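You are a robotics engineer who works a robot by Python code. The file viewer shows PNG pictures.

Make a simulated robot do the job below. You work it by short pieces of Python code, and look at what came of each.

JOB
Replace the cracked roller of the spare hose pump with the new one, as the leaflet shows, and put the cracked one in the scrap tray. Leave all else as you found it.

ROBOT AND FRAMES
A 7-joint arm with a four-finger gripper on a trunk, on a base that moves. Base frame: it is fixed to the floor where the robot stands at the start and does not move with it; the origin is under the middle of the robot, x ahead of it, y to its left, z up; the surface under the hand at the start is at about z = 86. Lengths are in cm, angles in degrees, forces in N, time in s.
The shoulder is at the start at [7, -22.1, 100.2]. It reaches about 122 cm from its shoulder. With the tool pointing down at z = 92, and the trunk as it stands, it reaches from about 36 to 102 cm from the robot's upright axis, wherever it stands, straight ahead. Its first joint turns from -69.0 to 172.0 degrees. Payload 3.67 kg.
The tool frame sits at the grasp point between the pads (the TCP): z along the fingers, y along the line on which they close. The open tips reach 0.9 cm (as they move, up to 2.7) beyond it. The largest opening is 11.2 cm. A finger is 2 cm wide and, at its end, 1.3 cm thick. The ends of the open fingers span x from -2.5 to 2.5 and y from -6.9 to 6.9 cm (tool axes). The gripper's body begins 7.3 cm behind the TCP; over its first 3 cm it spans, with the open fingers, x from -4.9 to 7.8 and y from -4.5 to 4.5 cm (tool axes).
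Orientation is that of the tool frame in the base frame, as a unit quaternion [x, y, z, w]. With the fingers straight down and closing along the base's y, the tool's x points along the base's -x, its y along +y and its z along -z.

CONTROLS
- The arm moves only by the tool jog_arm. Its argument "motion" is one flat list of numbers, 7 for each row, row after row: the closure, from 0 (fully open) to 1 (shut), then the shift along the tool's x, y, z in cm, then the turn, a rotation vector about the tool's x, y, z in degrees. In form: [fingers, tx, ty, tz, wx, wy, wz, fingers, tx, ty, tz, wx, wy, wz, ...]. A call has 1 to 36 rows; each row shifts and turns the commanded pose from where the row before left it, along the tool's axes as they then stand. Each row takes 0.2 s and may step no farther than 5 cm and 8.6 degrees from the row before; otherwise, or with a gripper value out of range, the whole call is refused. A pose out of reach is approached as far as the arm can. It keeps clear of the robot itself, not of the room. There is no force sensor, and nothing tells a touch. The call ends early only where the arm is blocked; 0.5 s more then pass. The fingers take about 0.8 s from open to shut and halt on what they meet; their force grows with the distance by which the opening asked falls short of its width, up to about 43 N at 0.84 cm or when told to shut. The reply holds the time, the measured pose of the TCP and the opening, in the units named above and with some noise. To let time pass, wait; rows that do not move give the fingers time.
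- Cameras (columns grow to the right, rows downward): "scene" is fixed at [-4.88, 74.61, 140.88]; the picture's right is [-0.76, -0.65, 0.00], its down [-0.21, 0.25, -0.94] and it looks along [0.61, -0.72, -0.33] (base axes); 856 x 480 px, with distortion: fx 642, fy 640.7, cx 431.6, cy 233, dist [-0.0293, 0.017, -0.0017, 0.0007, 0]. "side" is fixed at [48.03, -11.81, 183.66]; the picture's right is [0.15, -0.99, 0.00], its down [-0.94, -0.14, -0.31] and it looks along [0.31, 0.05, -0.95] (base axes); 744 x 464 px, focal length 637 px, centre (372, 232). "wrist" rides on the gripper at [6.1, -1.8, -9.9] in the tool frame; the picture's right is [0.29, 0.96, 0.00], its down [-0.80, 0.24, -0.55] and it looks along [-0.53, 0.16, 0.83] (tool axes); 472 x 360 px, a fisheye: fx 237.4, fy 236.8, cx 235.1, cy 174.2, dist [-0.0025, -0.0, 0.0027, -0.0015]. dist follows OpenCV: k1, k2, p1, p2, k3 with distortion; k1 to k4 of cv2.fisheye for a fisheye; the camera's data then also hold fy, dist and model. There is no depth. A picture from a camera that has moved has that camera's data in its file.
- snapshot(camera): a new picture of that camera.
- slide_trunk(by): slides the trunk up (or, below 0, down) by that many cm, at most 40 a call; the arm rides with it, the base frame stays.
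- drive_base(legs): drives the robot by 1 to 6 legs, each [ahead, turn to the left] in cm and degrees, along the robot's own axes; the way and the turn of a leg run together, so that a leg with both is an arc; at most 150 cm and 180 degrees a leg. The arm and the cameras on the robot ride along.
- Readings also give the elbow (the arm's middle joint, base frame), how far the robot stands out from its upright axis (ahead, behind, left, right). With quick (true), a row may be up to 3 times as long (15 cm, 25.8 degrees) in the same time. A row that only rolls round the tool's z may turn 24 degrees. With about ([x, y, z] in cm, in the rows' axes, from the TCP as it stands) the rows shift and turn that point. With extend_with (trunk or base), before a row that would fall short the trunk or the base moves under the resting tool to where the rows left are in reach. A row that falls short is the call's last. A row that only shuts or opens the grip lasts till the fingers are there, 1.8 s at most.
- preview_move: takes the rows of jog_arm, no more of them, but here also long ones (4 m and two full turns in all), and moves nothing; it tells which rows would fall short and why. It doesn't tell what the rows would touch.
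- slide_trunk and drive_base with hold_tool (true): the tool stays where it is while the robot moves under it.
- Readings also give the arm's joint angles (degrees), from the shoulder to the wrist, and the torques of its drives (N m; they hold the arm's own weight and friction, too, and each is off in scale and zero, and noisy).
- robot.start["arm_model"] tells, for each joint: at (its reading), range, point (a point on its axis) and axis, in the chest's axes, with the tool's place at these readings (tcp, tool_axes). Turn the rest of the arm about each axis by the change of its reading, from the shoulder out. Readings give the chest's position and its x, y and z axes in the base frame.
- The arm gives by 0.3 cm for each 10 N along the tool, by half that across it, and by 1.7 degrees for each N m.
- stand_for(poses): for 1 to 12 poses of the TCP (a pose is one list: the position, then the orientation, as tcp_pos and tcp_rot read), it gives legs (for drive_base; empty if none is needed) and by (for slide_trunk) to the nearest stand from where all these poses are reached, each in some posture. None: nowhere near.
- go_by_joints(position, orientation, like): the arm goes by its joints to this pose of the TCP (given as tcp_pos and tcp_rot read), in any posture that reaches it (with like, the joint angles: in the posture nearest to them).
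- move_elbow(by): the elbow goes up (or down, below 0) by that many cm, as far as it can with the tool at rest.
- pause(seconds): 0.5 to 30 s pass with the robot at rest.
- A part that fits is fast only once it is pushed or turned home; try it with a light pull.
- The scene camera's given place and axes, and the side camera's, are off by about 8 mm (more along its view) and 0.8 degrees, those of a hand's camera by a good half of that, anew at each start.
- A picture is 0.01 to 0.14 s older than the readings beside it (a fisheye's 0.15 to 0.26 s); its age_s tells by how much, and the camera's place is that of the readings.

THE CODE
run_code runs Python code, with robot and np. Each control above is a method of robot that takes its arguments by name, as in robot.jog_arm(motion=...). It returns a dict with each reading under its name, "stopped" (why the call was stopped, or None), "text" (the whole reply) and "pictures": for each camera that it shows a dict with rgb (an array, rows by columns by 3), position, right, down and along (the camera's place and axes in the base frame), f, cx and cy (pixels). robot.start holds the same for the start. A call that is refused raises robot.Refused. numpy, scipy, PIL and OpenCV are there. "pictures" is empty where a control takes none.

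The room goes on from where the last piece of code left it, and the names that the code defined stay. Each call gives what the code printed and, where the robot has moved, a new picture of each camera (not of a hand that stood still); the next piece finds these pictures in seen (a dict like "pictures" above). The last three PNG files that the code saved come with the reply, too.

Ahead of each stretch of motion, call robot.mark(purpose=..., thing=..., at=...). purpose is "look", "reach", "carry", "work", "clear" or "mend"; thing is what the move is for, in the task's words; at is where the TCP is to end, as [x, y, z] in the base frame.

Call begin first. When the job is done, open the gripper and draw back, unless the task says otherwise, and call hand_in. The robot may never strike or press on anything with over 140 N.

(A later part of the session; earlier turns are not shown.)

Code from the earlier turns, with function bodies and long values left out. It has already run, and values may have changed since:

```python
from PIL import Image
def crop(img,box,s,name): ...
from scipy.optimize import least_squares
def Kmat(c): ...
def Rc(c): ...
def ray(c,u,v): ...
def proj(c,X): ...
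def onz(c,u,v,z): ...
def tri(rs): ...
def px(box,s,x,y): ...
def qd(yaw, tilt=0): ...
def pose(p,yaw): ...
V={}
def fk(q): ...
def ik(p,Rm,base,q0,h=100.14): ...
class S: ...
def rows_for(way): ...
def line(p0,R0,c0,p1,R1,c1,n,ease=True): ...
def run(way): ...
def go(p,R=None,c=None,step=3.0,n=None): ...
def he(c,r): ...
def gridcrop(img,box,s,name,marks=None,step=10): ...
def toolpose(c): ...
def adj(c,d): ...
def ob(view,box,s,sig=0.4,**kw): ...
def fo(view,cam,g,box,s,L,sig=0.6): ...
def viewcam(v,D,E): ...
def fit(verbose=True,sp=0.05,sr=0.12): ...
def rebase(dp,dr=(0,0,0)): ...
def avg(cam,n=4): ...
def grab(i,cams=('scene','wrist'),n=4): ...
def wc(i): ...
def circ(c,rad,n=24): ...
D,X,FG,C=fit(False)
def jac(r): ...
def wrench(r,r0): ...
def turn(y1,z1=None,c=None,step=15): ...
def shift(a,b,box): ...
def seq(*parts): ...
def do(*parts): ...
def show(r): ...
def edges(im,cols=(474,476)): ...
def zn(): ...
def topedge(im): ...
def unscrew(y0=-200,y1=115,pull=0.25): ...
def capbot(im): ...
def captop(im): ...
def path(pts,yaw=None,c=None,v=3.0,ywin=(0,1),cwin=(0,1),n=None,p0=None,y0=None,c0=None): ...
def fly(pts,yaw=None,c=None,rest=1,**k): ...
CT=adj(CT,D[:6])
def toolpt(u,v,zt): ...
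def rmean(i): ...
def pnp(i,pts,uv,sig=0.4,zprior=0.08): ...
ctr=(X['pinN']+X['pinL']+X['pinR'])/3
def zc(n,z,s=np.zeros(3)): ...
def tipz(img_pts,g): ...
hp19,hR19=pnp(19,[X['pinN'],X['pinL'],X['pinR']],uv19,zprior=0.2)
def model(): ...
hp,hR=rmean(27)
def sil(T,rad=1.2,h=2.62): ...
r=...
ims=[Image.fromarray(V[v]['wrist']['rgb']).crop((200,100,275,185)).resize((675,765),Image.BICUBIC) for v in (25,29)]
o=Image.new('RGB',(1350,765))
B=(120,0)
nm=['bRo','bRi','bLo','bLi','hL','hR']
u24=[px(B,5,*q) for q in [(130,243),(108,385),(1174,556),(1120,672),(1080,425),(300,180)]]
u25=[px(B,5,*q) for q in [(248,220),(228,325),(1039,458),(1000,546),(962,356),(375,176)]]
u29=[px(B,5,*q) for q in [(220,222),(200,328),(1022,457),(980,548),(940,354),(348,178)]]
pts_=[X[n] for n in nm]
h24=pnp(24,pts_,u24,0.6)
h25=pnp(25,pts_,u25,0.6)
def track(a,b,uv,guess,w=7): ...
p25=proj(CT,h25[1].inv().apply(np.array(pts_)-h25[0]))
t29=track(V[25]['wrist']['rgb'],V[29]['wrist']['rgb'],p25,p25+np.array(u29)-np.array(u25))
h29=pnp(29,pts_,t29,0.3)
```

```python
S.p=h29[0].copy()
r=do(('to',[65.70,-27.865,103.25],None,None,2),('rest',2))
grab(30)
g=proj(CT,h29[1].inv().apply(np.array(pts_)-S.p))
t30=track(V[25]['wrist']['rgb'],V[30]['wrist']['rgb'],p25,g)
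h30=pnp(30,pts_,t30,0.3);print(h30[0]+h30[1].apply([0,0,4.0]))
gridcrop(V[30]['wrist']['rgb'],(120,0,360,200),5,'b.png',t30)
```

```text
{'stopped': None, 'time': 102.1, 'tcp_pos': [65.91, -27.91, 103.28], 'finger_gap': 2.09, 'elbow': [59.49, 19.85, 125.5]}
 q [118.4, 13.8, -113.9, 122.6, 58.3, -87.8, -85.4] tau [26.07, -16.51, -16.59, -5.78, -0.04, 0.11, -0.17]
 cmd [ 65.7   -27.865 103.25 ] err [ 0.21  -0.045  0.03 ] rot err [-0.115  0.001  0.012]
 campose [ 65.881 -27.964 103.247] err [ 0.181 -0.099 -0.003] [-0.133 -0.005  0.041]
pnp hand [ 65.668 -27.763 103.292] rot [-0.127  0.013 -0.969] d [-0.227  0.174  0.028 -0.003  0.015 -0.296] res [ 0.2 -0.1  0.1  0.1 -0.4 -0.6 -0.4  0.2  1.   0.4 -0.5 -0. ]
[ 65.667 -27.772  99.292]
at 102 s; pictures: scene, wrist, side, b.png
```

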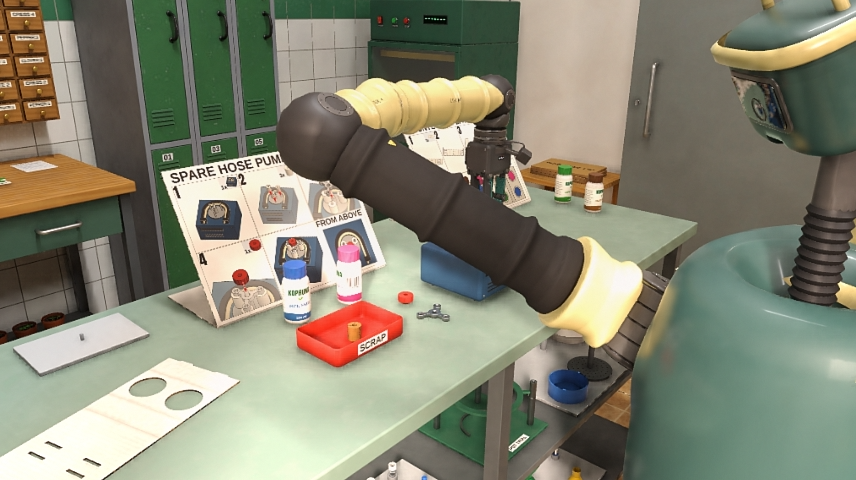

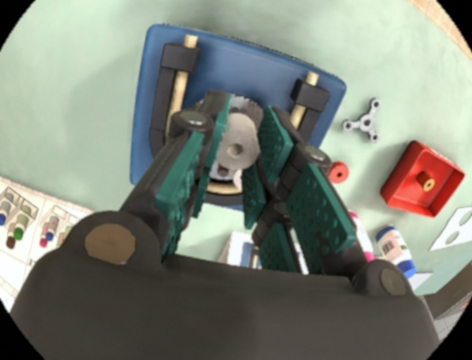

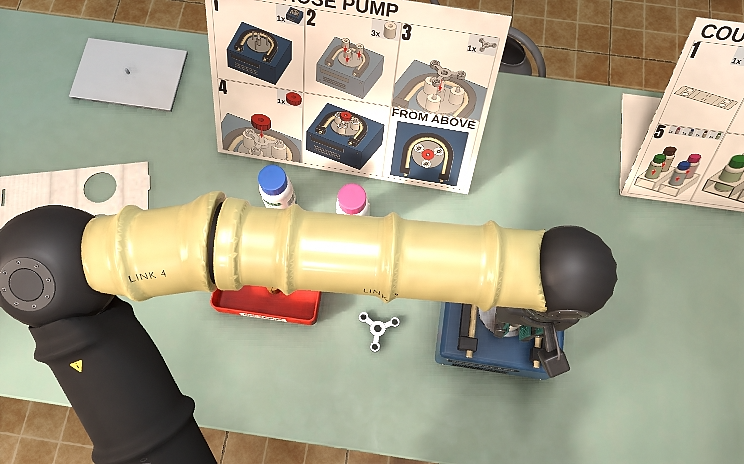

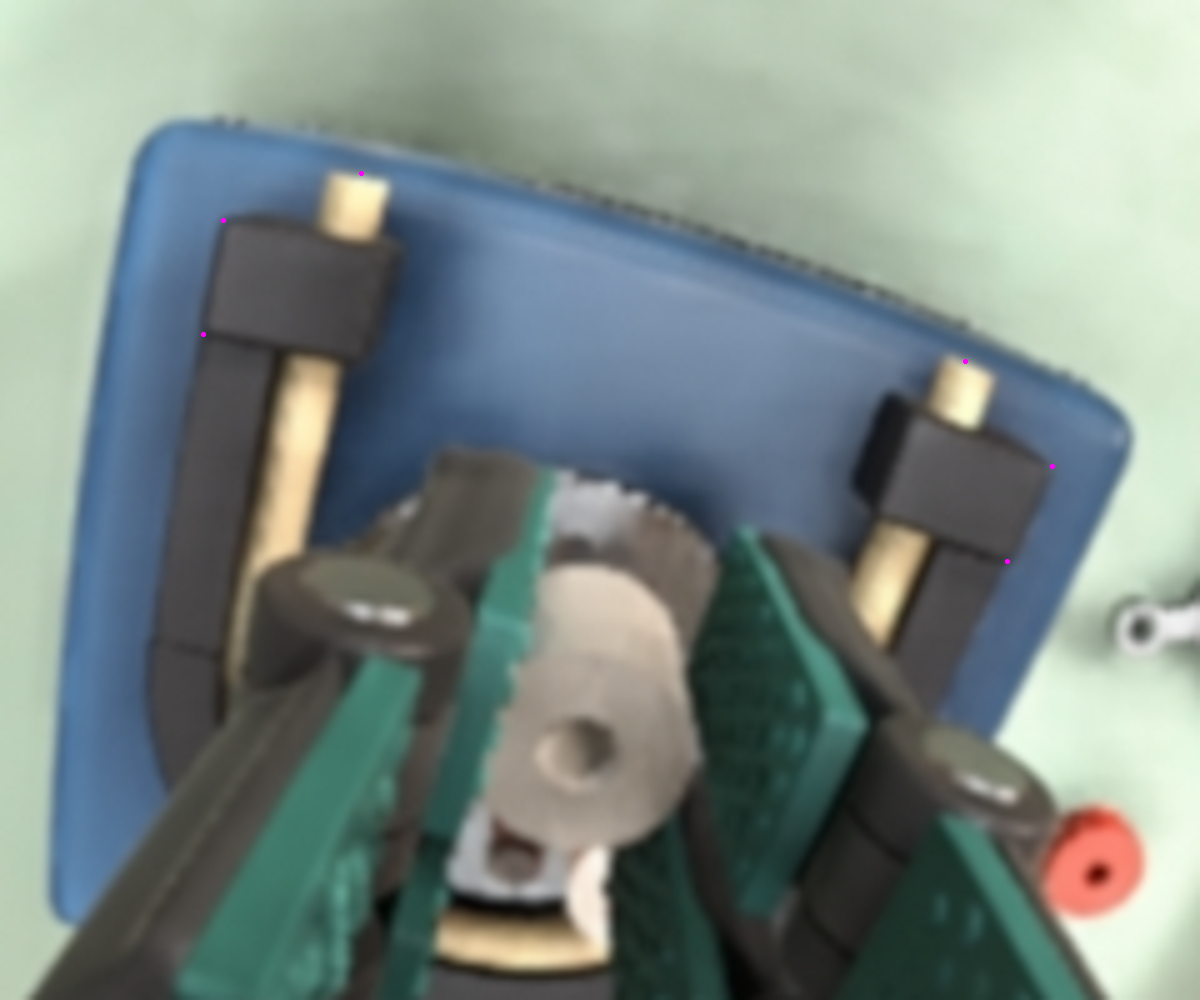

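```python
S.p=h30[0].copy();r0=S.r
r=do(('to',[65.70,-27.86,103.05],None,None,1),('to',[65.70,-27.86,102.0],None,None,3),('rest',1))
F=wrench(r,r0);print(F)
if F[2]>-5 and abs(r['tcp_pos'][2]-102.0)<0.25:
    r=do(('to',[65.70,-27.86,99.3],None,None,4),('rest',1));print(wrench(r,r0))
grab(31)
ims=[Image.fromarray(V[v]['wrist']['rgb']).crop((200,100,275,185)).resize((675,765),Image.BICUBIC) for v in (24,31)]
o=Image.new('RGB',(1350,765));[o.paste(i,(675*k,0)) for k,i in enumerate(ims)];o.save('a.png')
p24=proj(CT,h24[1].inv().apply(np.array(pts_)-h24[0]))
t31=track(V[24]['wrist']['rgb'],V[31]['wrist']['rgb'],p24,p24);h31=pnp(31,pts_,t31,0.3)
```

```text
{'stopped': None, 'time': 103.4, 'tcp_pos': [65.78, -27.93, 101.89], 'finger_gap': 2.09, 'elbow': [59.48, 20.06, 124.95]}
 q [118.4, 14.0, -112.7, 123.3, 59.0, -86.7, -85.7] tau [24.93, -17.05, -16.42, -5.62, 0.05, 0.27, -0.15]
 cmd [ 65.7  -27.86 102.  ] err [ 0.08 -0.07 -0.11] rot err [0.    0.    0.012]
[-0.073  2.2   -1.293 -0.696 -0.088 -0.031]
{'stopped': None, 'time': 104.5, 'tcp_pos': [65.78, -27.88, 99.21], 'finger_gap': 2.09, 'elbow': [60.21, 19.79, 124.06]}
 q [117.1, 14.5, -110.3, 125.0, 61.5, -84.8, -86.7] tau [25.96, -15.78, -17.0, -6.36, 0.44, 0.18, -0.07]
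 cmd [ 65.7  -27.86  99.3 ] err [ 0.08 -0.02 -0.09] rot err [-0.115  0.001  0.127]
[ 1.44  -1.953  0.206  0.333 -0.131 -0.109]
 campose [ 65.779 -27.996  99.243] err [ 0.079 -0.136 -0.057] [-0.079 -0.049  0.022]
pnp hand [ 65.687 -27.873  99.486] rot [-0.074  0.025 -0.851] d [-0.093  0.065  0.259  0.023  0.049 -0.226] res [-0.1  0.   0.3 -0.1 -0.4  0.   0.  -0.   0.8  0.2 -0.6 -0. ]
at 105 s; pictures: scene, wrist, side, a.png
```

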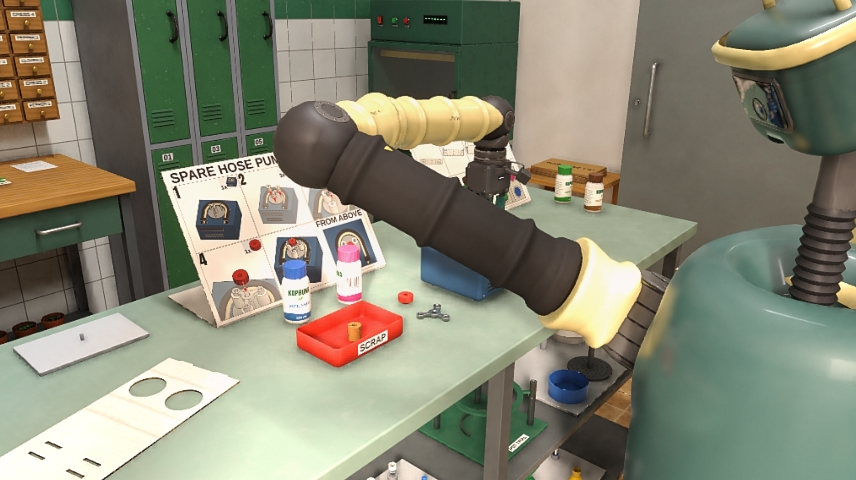

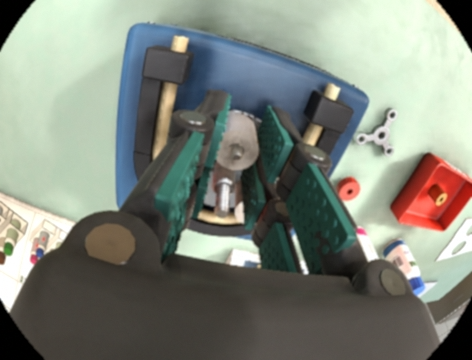

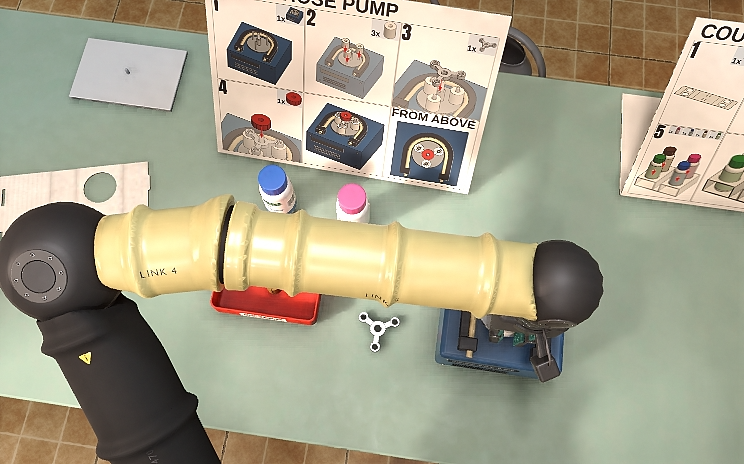

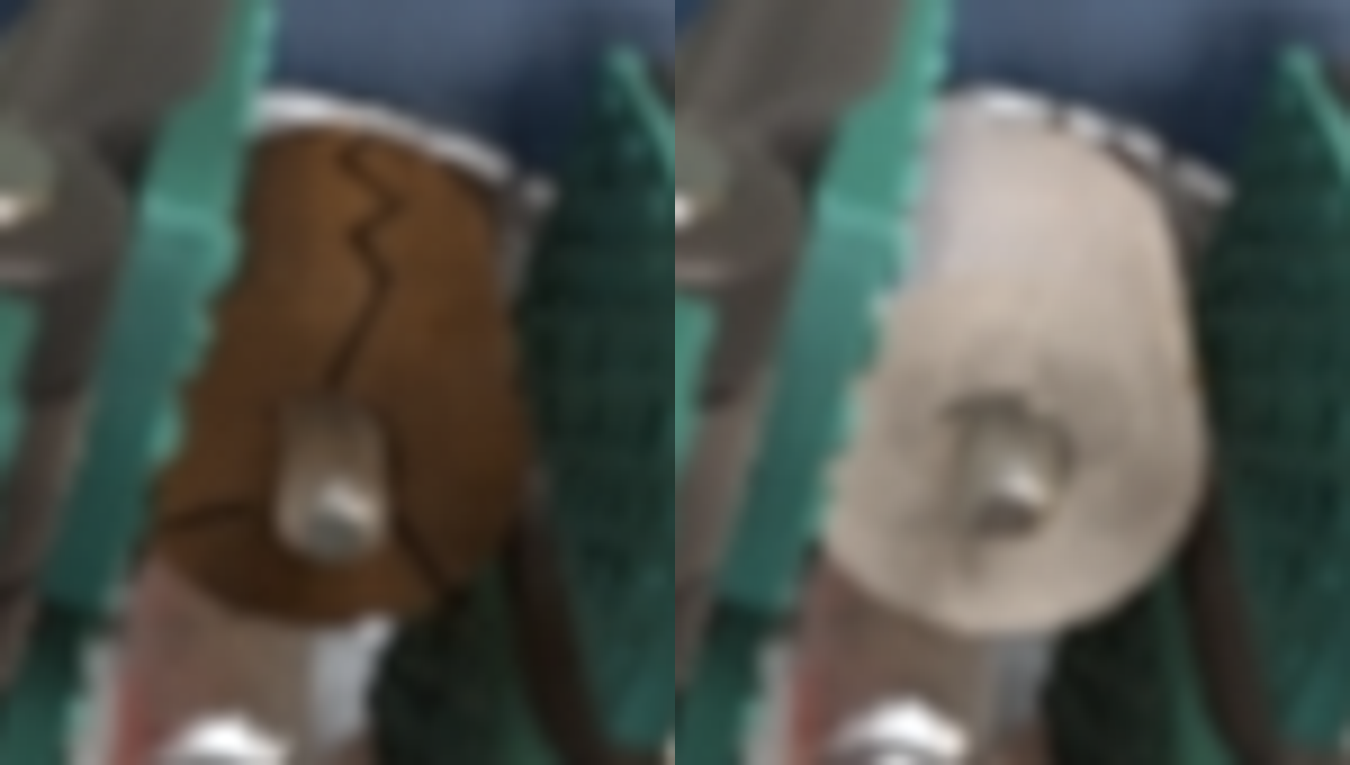

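```python
robot.mark(purpose='work',thing='new roller (press to its seat)',at=[65.70,-27.86,99.1])
r=do(('to',[65.70,-27.86,99.05],None,None,1),('rest',1));print(wrench(r,r0))
grab(32)
ims=[Image.fromarray(V[v]['wrist']['rgb']).crop((200,100,275,185)).resize((675,765),Image.BICUBIC) for v in (24,32)]
o=Image.new('RGB',(1350,765));[o.paste(i,(675*k,0)) for k,i in enumerate(ims)];o.save('a.png')
t32=track(V[24]['wrist']['rgb'],V[32]['wrist']['rgb'],p24,p24);h32=pnp(32,pts_,t32,0.3)
```

```text
{'stopped': None, 'time': 105.0, 'tcp_pos': [65.78, -27.87, 99.17], 'finger_gap': 2.09, 'elbow': [60.3, 19.65, 123.66]}
 q [117.1, 14.5, -110.1, 125.0, 61.5, -84.7, -86.7] tau [25.79, -16.14, -14.24, -4.28, 0.08, 0.2, -0.03]
 cmd [ 65.7  -27.86  99.05] err [ 0.08 -0.01  0.12] rot err [-0.115 -0.114  0.127]
[-0.285  1.948 -5.908 -0.475 -0.199 -0.131]
 campose [ 65.777 -27.988  99.207] err [ 0.077 -0.128  0.157] [-0.091 -0.095  0.021]
pnp hand [ 65.676 -27.883  99.256] rot [-0.089 -0.076 -0.772] d [-0.102  0.047  0.068  0.013  0.029 -0.146] res [ 0.2  0.   0.3 -0.2 -0.7 -0.1  0.2 -0.2  0.8  0.5 -0.8  0. ]
at 105 s; pictures: scene, wrist, side, a.png
```

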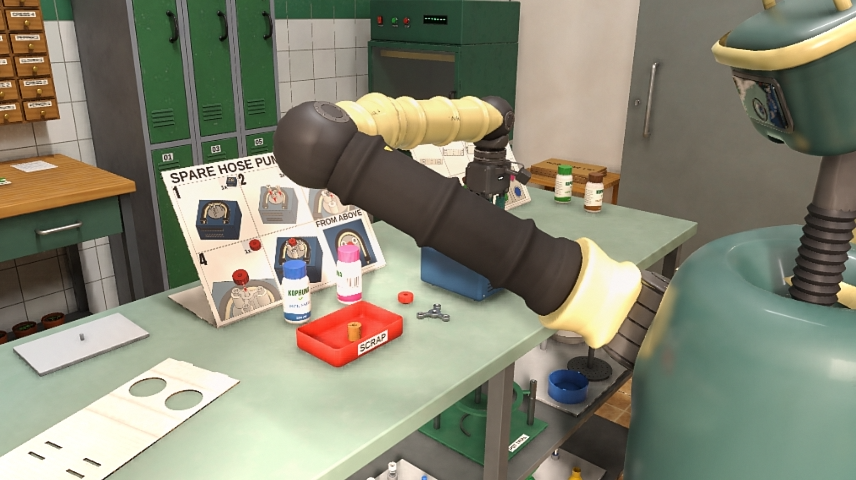

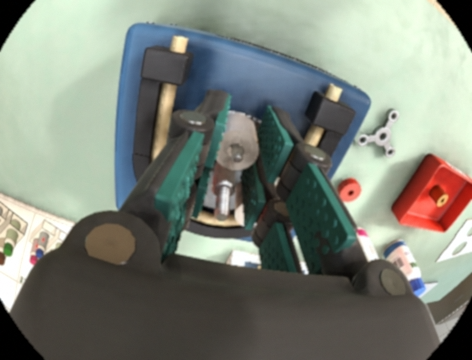

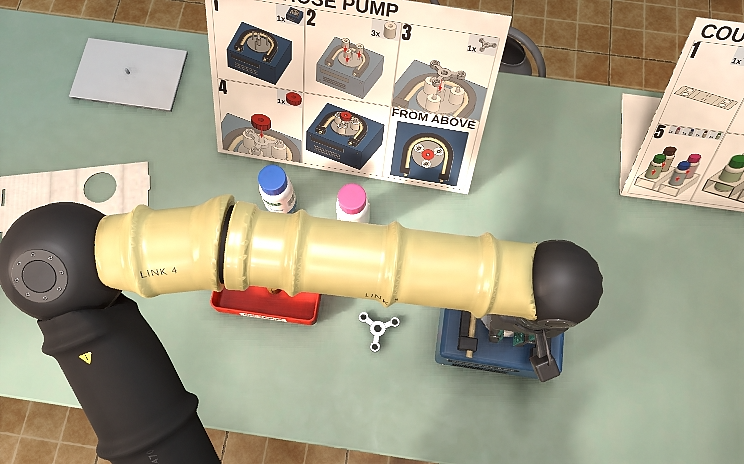

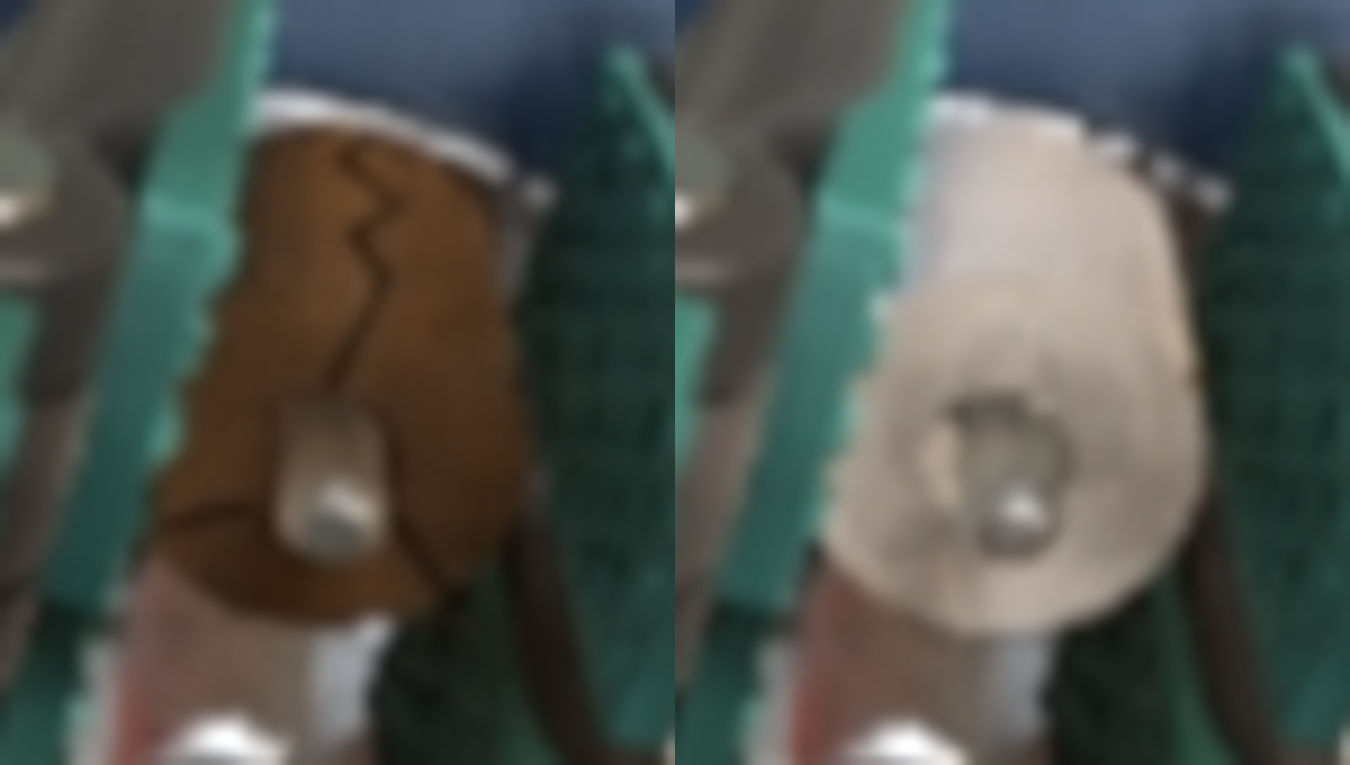

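```python
robot.mark(purpose='clear',thing='new roller',at=[65.70,-27.86,103])
r=do(('to',[65.70,-27.86,99.28],None,None,1),('grip',0.66))
robot.mark(purpose='reach',thing='spider',at=[64.55,-10.5,90.8])
r=fly([[65.7,-27.86,102.5],[65.6,-26,104.5],[65.1,-18,104],[64.65,-11.5,99],[64.55,-10.55,94],[64.55,-10.55,90.8]],c=0.3,v=2.6,cwin=(0.25,0.75),rest=2)
grab(33,('scene','wrist','side'))
SP=np.array([X['pinN'],X['pinL'],X['pinR']])-ctr+[64.72,-10.42,86.58]
hp,hR=rmean(33)
gridcrop(V[33]['wrist']['rgb'],(160,60,320,200),8,'a.png',proj(CT,hR.inv().apply(SP-hp)))
gridcrop(V[33]['side']['rgb'],(475,270,545,350),13,'b.png')
```

```text
{'stopped': None, 'time': 105.8, 'tcp_pos': [65.74, -27.91, 99.16], 'finger_gap': 3.8, 'elbow': [60.33, 19.82, 124.1]}
 q [117.2, 14.5, -110.2, 125.0, 61.4, -84.7, -86.7] tau [25.5, -16.62, -16.87, -4.55, 0.0, -0.01, -0.18]
 cmd [ 65.7  -27.86  99.28] err [ 0.04 -0.05 -0.12] rot err [-0.115  0.001  0.127]
{'stopped': None, 'time': 109.5, 'tcp_pos': [64.94, -10.81, 90.83], 'finger_gap': 7.82, 'elbow': [50.32, 35.46, 112.91]}
 q [103.4, -4.5, -100.9, 135.6, 72.2, -88.7, -75.9] tau [33.43, -3.69, -15.79, -2.87, -0.02, 0.03, -0.1]
 cmd [ 64.55 -10.55  90.8 ] err [ 0.39 -0.26  0.03] rot err [-0.115  0.001 -0.102]
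 campose [ 64.871 -10.799  90.725] err [ 0.321 -0.249 -0.075] [ 0.032 -0.04  -0.086]
at 109 s; pictures: scene, wrist, side, a.png, b.png
```

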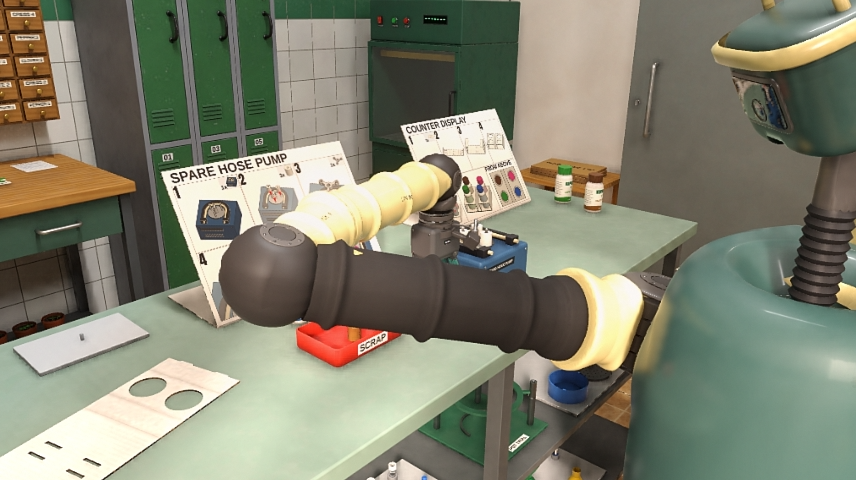

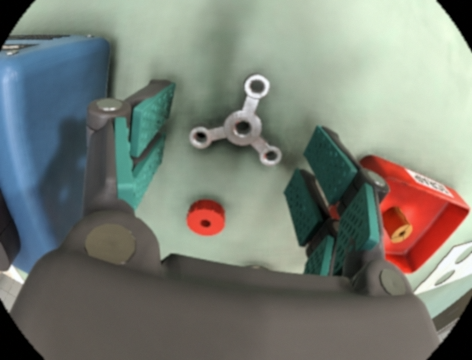

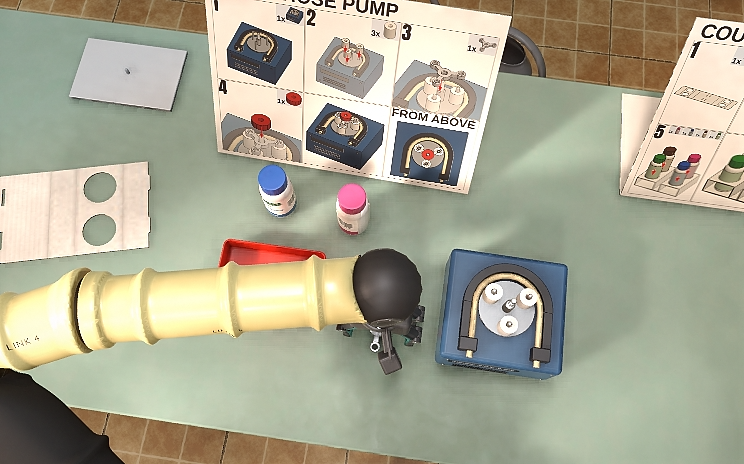

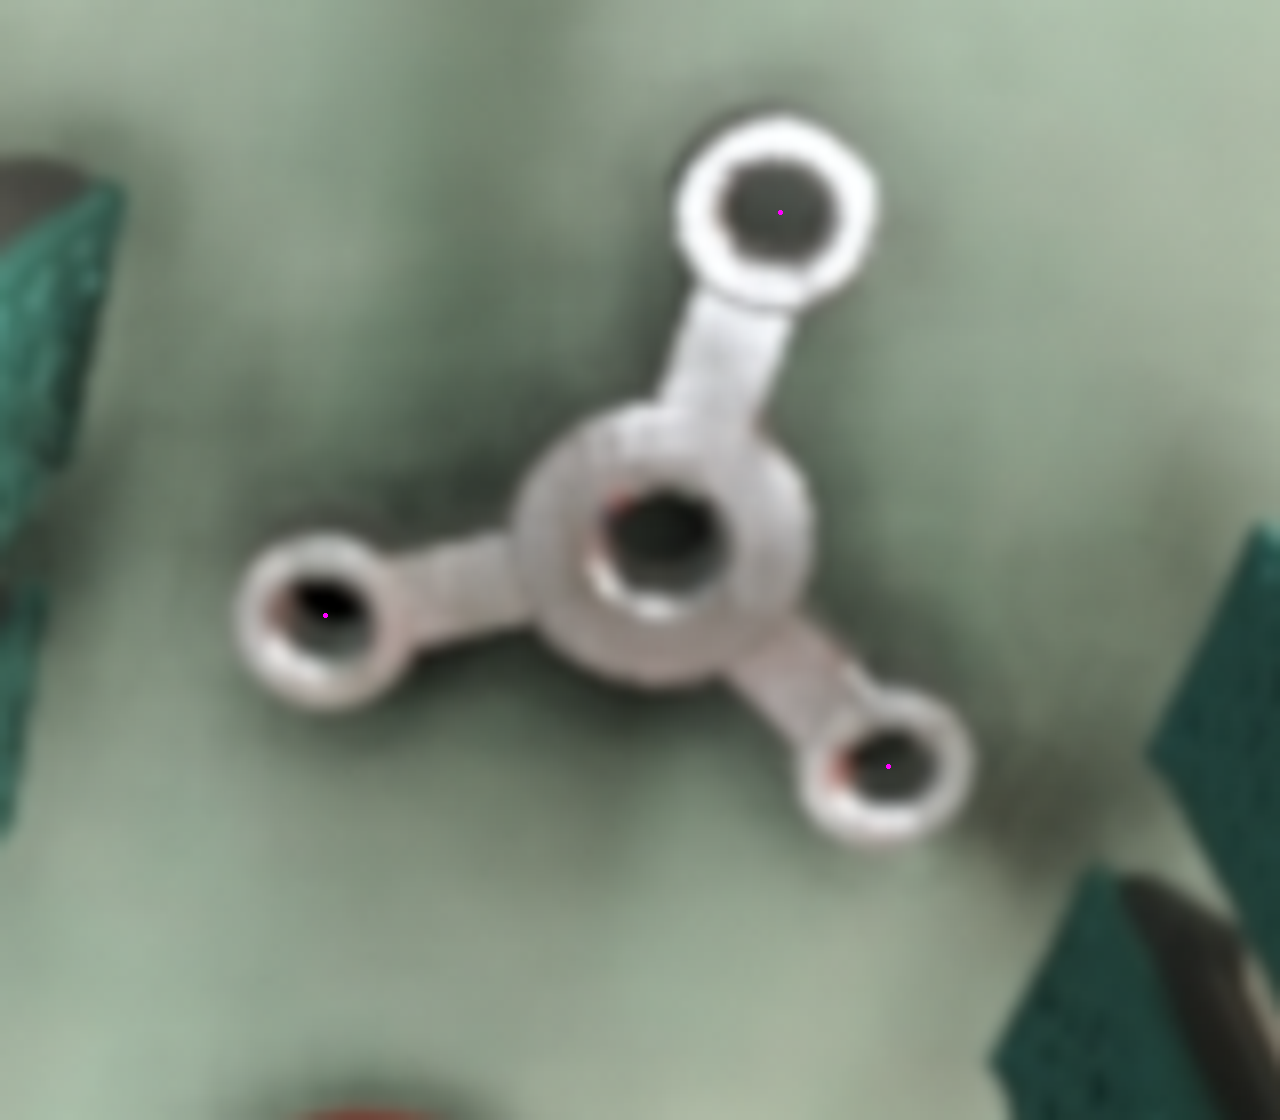

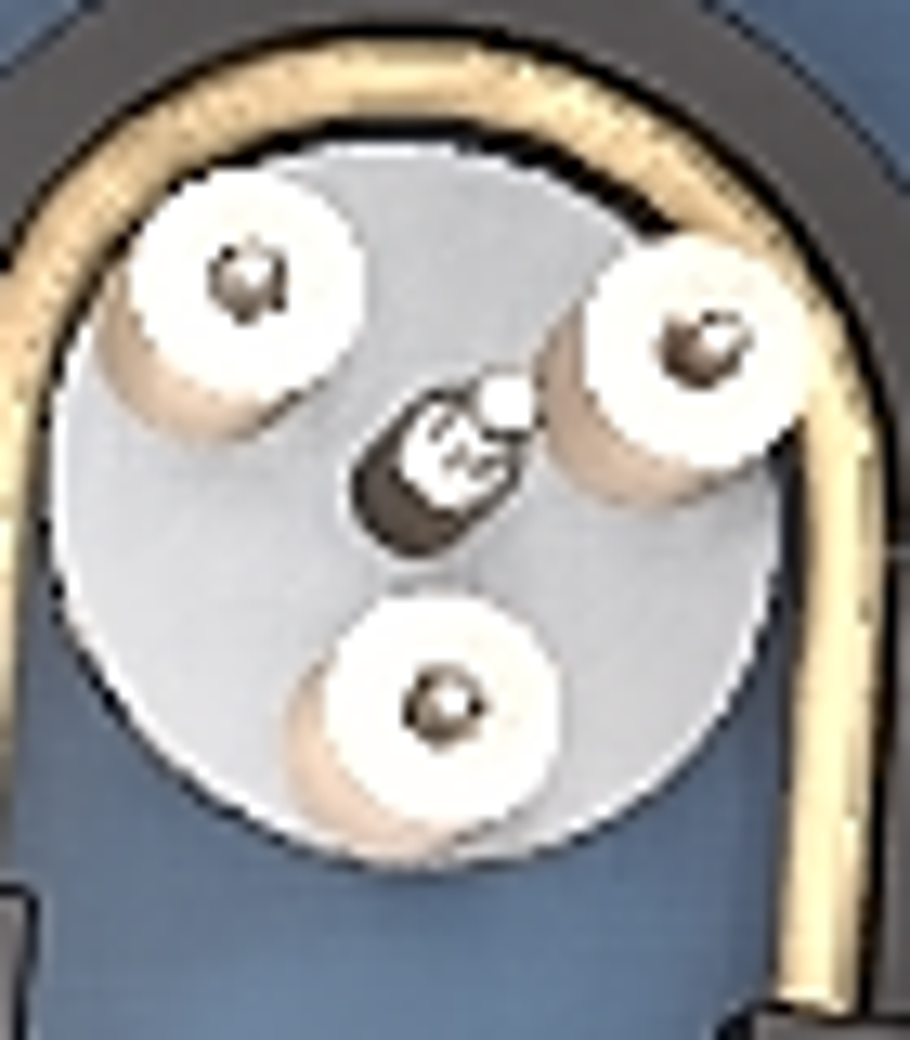

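```python
B=(160,60)
hp,hR=pnp(33,SP,[px(B,8,*q) for q in [(777,211),(884,765),(325,620)]])
S.p=hp.copy()
tg=SP.mean(0)+[-0.02,0.0,1.9]
robot.mark(purpose='reach',thing='spider',at=list(map(float,tg)))
r0=S.r
r=do(('to',tg,None,0.32,3),('rest',1),('grip',0.48),('rest',2));print(wrench(r,r0))
grab(34)
ims=[Image.fromarray(V[v]['wrist']['rgb']).crop((165,70,300,200)).resize((675,650),Image.BICUBIC) for v in (22,34)]
o=Image.new('RGB',(1350,650));[o.paste(i,(675*k,0)) for k,i in enumerate(ims)];o.save('a.png')
u22=np.array([px((150,60),7,*q) for q in [(720,261),(828,814),(270,672),(605,600)]])
t34=track(V[22]['wrist']['rgb'],V[34]['wrist']['rgb'],u22,u22,w=10);print(t34-u22)
```

```text
pnp hand [ 64.886 -10.787  90.794] rot [-0.034 -0.018 -1.041] d [-0.02   0.017  0.016  0.007  0.002 -0.247] res [-0.1  0.2  0.3  0.1 -0.2 -0.3]
{'stopped': None, 'time': 111.4, 'tcp_pos': [64.61, -10.32, 88.45], 'finger_gap': 6.31, 'elbow': [50.21, 35.72, 111.22]}
 q [101.7, -4.8, -98.9, 136.9, 74.9, -88.1, -76.4] tau [32.92, -1.88, -13.65, -2.5, -0.08, -0.13, 0.05]
 cmd [ 64.7  -10.42  88.48] err [-0.09  0.1  -0.03] rot err [-0.001 -0.115 -0.102]
[ 1.907 -3.16  -4.748  0.87   0.518 -0.147]
 campose [ 64.55  -10.43   88.566] err [-0.15  -0.01   0.086] [ 0.028 -0.051 -0.003]
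[[-0.585  0.681]
 [-0.118 -0.678]
 [ 0.1    0.442]
 [-0.382  0.098]]
at 111 s; pictures: scene, wrist, side, a.png
```

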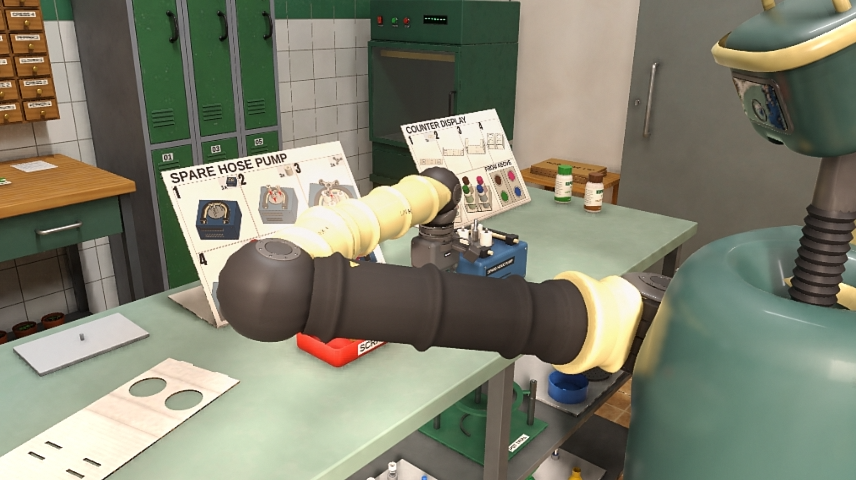

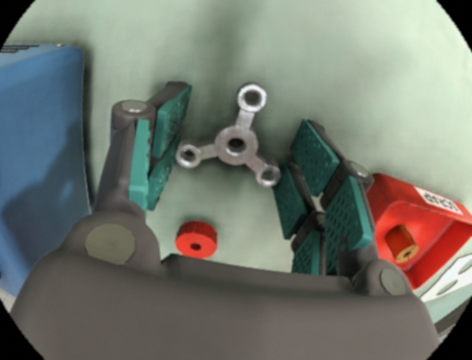

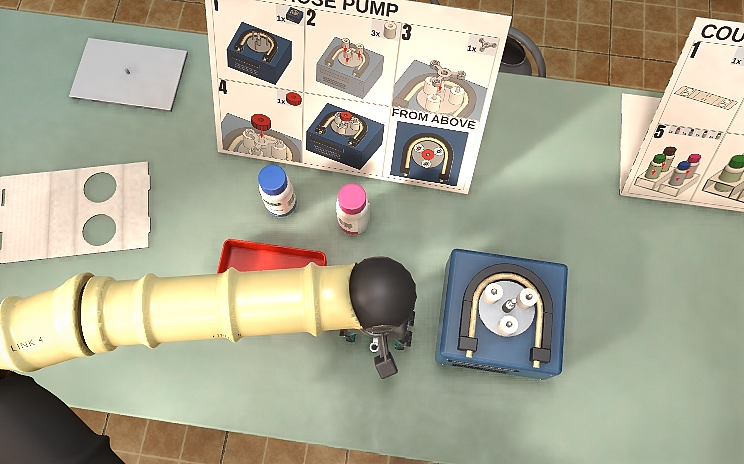

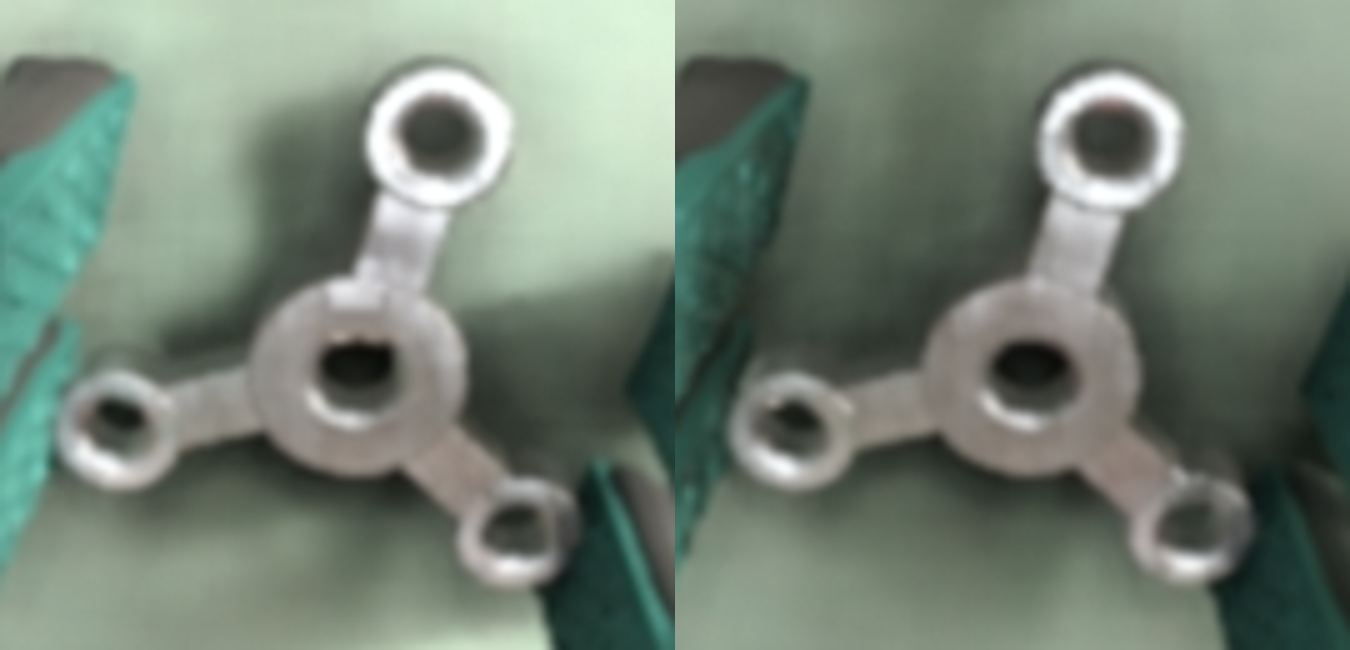

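```python
robot.mark(purpose='carry',thing='spider',at=[68.48,-27.89,100.5])
r=fly([[64.7,-10.42,93],[64.9,-11.5,100],[66.3,-18,105],[68.3,-26,105.2],[68.6,-27.95,104.3],[68.6,-28.0,103.6]],v=2.4,rest=3)
grab(35,('scene','wrist','side'))
hp,hR=rmean(35)
gridcrop(V[35]['wrist']['rgb'],(140,0,350,200),6,'a.png',proj(CT,hR.inv().apply(model()-hp)))
gridcrop(V[20]['wrist']['rgb'],(140,0,350,200),6,'b.png')
```

```text
{'stopped': None, 'time': 114.6, 'tcp_pos': [68.41, -27.94, 103.61], 'finger_gap': 6.31, 'elbow': [59.56, 19.38, 125.25]}
 q [118.8, 14.2, -112.8, 119.6, 58.8, -88.2, -82.6] tau [25.58, -18.47, -16.46, -5.32, -0.06, 0.06, -0.07]
 cmd [ 68.6 -28.  103.6] err [-0.19  0.06  0.01] rot err [-0.116 -0.228 -0.217]
 campose [ 68.351 -27.964 103.705] err [-0.249  0.036  0.105] [-0.041 -0.153 -0.115]
at 115 s; pictures: scene, wrist, side, a.png, b.png
```

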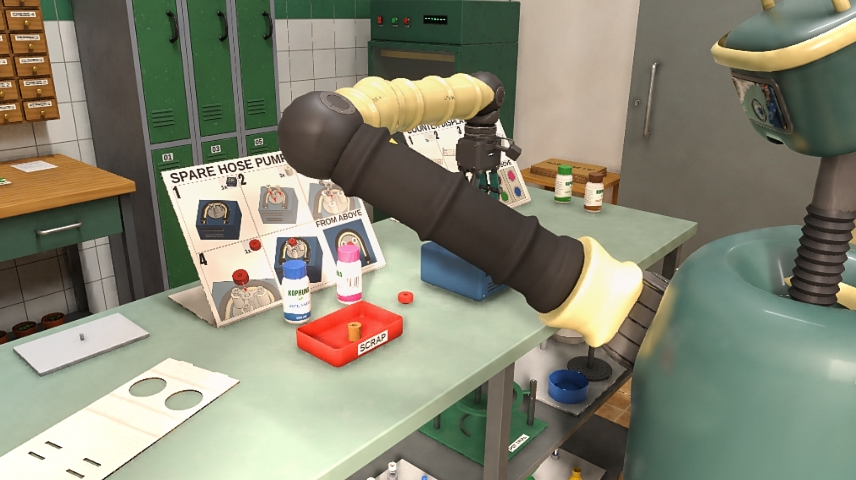

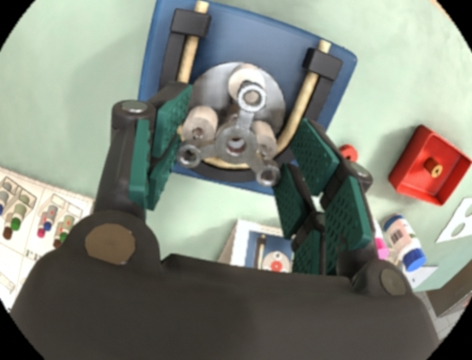

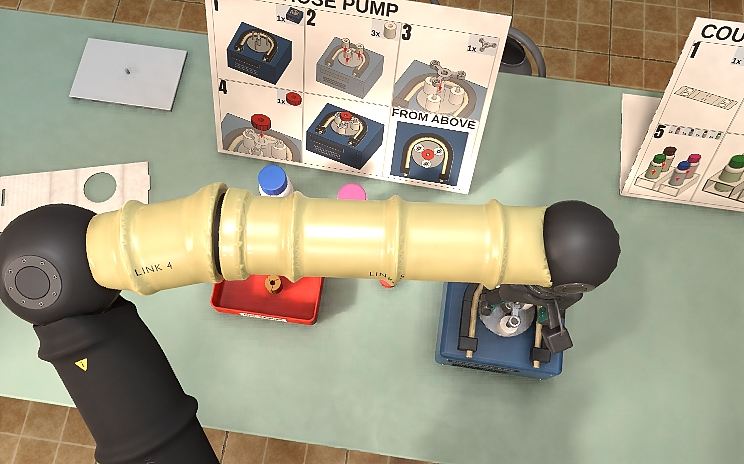

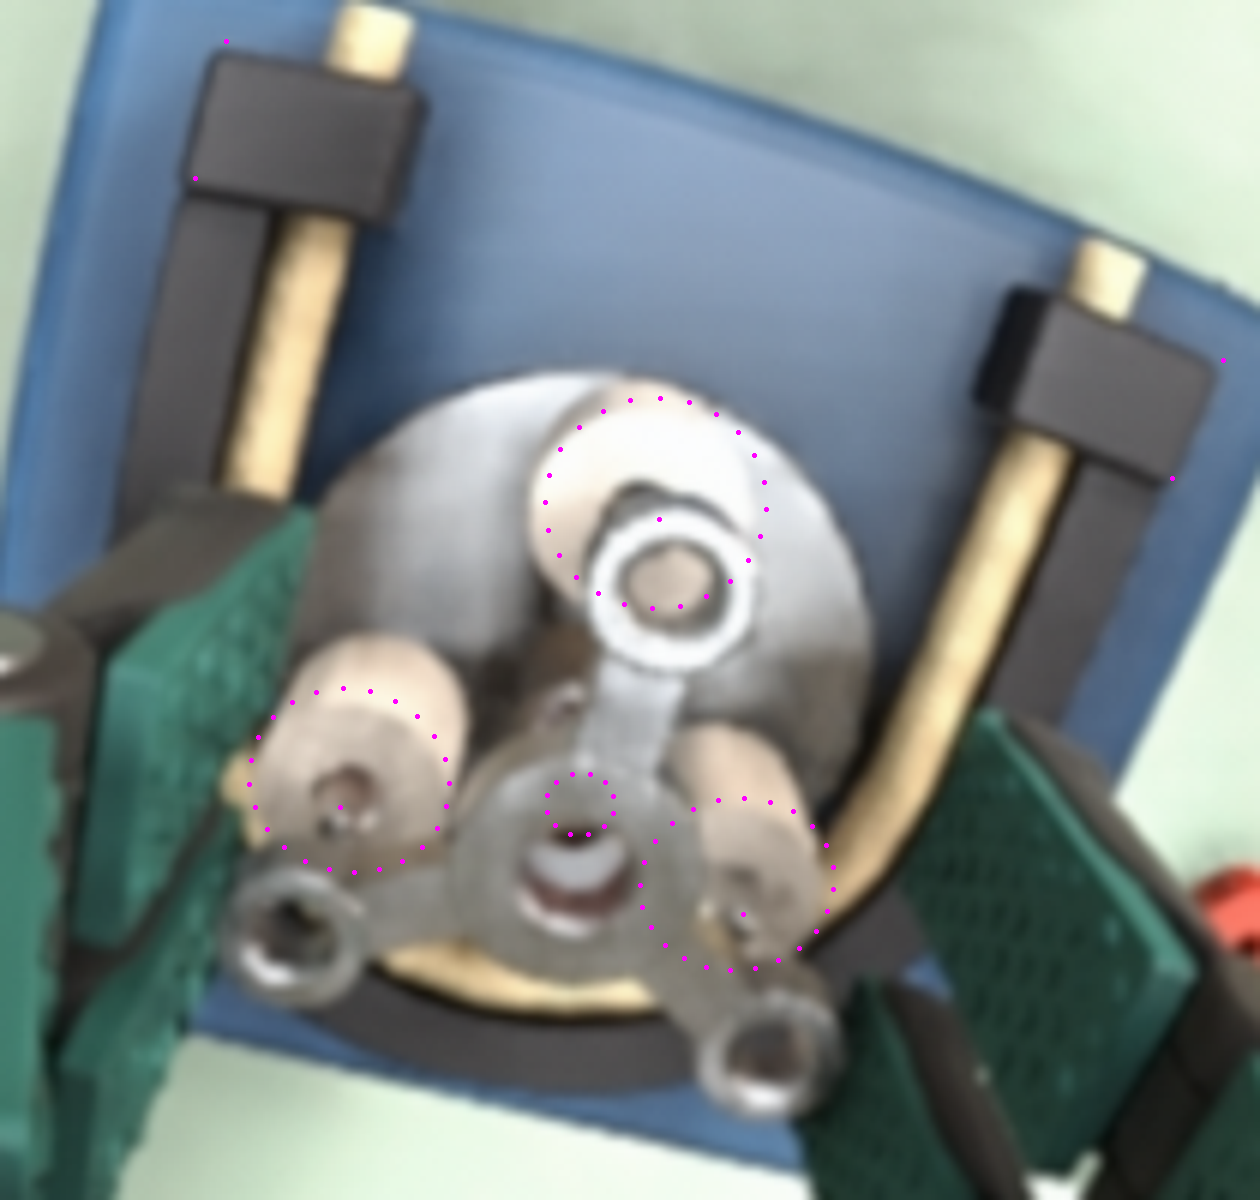

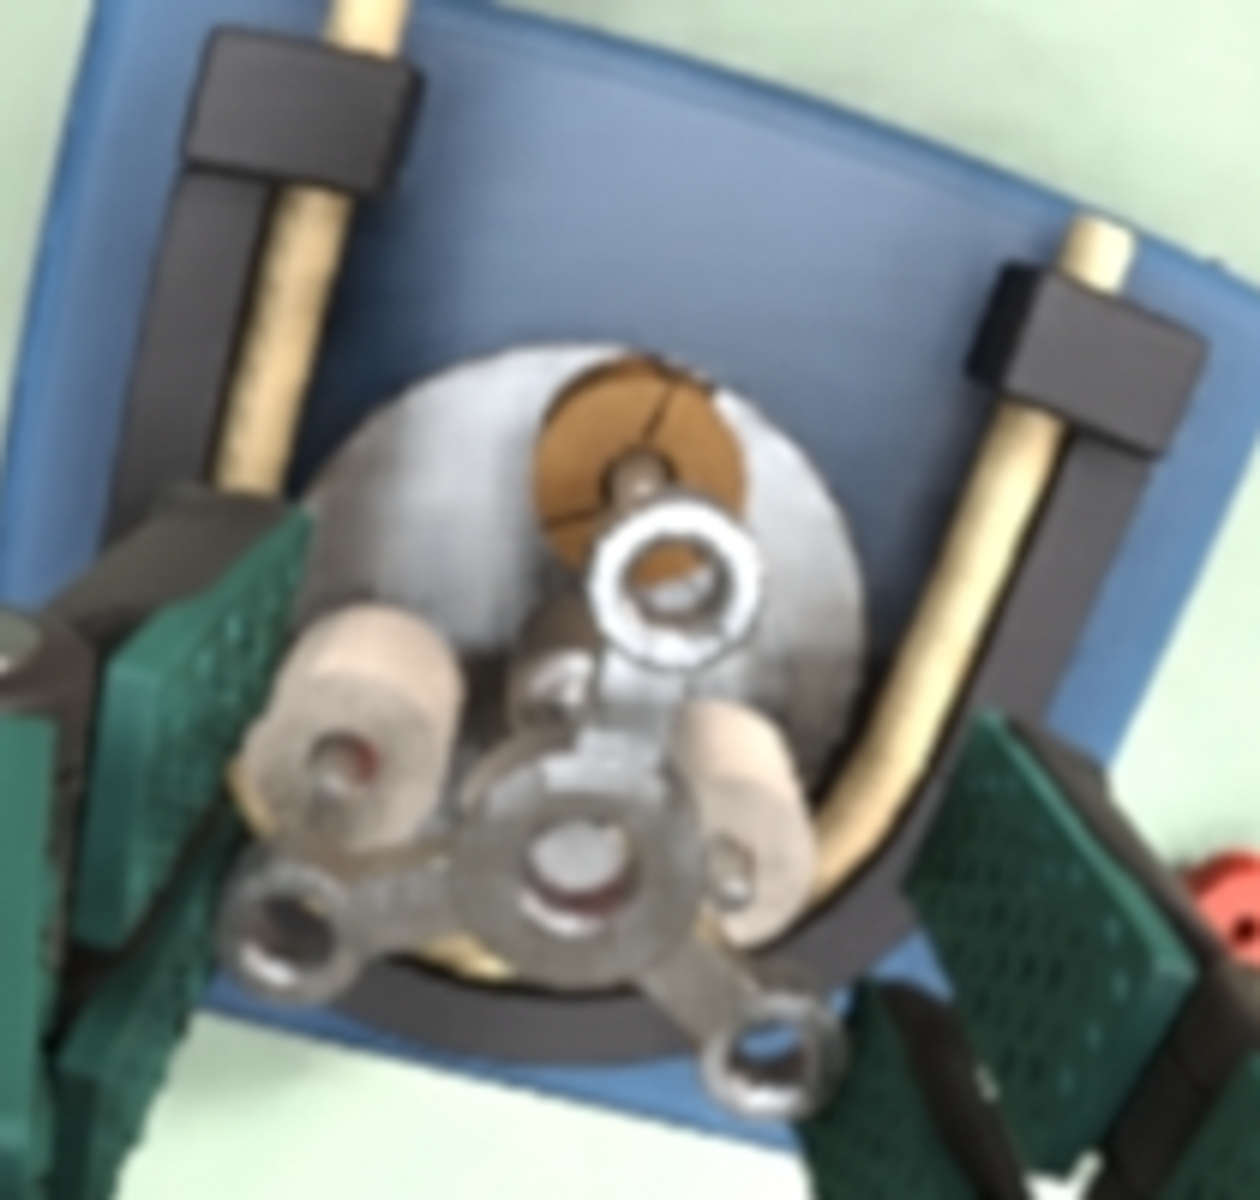

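```python
B=(140,0)
q4=[X[n] for n in ('bRo','bRi','bLo','bLi')]+[zc('pinR',97.95)]
u20=np.array([px(B,6,*q) for q in [(215,27),(186,163),(1207,342),(1160,455),(343,765)]])
h20=pnp(20,q4,u20,0.4)
def tr(ref,uref,i,hp=None):
    hp,hR=rmean(i) if hp is None else hp
    g=proj(CT,hR.inv().apply(np.array(q4)-hp))
    g=g+(np.array([0,0]))
    return track(V[ref]['wrist']['rgb'],V[i]['wrist']['rgb'],uref,g,w=6)
t19=tr(20,u20,19,(hp19,hR19));h19=pnp(19,q4[:4],t19[:4],0.4)
h20=pnp(20,q4[:4],u20[:4],0.4)
t35=tr(20,u20,35);h35=pnp(35,q4[:4],t35[:4],0.4)
pnp(35,q4,t35,0.4)
for h in (h19,h20,h35): print(h[0]+h[1].apply([0,0,2.3]))
```

```text
pnp hand [ 68.544 -27.797 103.829] rot [ 0.045 -0.176 -1.087] d [ 0.065 -0.045  0.006  0.035  0.002 -0.338] res [ 0.2  0.3  0.   0.2  0.4 -0.6 -0.1  0.4 -0.5 -0.3]
pnp hand [ 68.491 -27.901 100.68 ] rot [-0.116 -0.085 -0.876] d [-0.116  0.015  0.134  0.004  0.044 -0.254] res [-2.1 -1.   2.1  0.6  0.3 -0.3 -0.3  0.6]
pnp hand [ 68.546 -27.765 103.83 ] rot [ 0.013 -0.177 -0.952] d [ 0.067 -0.013  0.007  0.003  0.001 -0.203] res [ 0.2  0.  -0.1 -0.   0.3 -0.5 -0.3  0.4]
pnp hand [ 68.294 -27.873 103.601] rot [-0.065 -0.197 -0.679] d [-0.087  0.079 -0.056  0.012 -0.006  0.187] res [-0.2  1.   0.3 -1.   0.4 -0.3 -0.4  0.2]
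pnp hand [ 68.287 -27.921 103.585] rot [-0.01  -0.189 -0.893] d [-0.093  0.031 -0.072  0.067  0.002 -0.027] res [-0.2  1.5  0.4 -0.5  0.7 -0.4 -0.   0.2 -0.7 -0.7]
[ 68.495 -27.906  98.38 ]
[ 68.553 -27.765 101.53 ]
[ 68.302 -27.876 101.301]
at 115 s; pictures: none, as the robot has not moved
```

```python
S.p=np.array([68.29,-27.89,103.6])
r=do(('to',[68.5,-27.895,102.95],None,None,2),('rest',2))
grab(36)
hp,hR=S.p.copy(),rmean(36)[1]
gridcrop(V[36]['wrist']['rgb'],(140,0,350,200),6,'a.png',proj(CT,hR.inv().apply(model()-hp)))
gridcrop(V[19]['wrist']['rgb'],(140,0,375,200),5.5,'b.png',proj(CT,hR19.inv().apply(model()-hp19)))
```

```text
{'stopped': None, 'time': 115.5, 'tcp_pos': [68.74, -27.93, 102.85], 'finger_gap': 6.31, 'elbow': [60.01, 19.87, 124.74]}
 q [118.2, 14.5, -112.2, 119.6, 59.6, -88.0, -82.7] tau [25.82, -18.55, -17.67, -4.81, -0.1, 0.04, -0.06]
 cmd [ 68.5   -27.895 102.95 ] err [ 0.24  -0.035 -0.1  ] rot err [-0.116 -0.228 -0.217]
 campose [ 68.679 -27.975 102.891] err [ 0.179 -0.08  -0.059] [ 0.024 -0.096 -0.044]
at 116 s; pictures: scene, wrist, side, a.png, b.png
```

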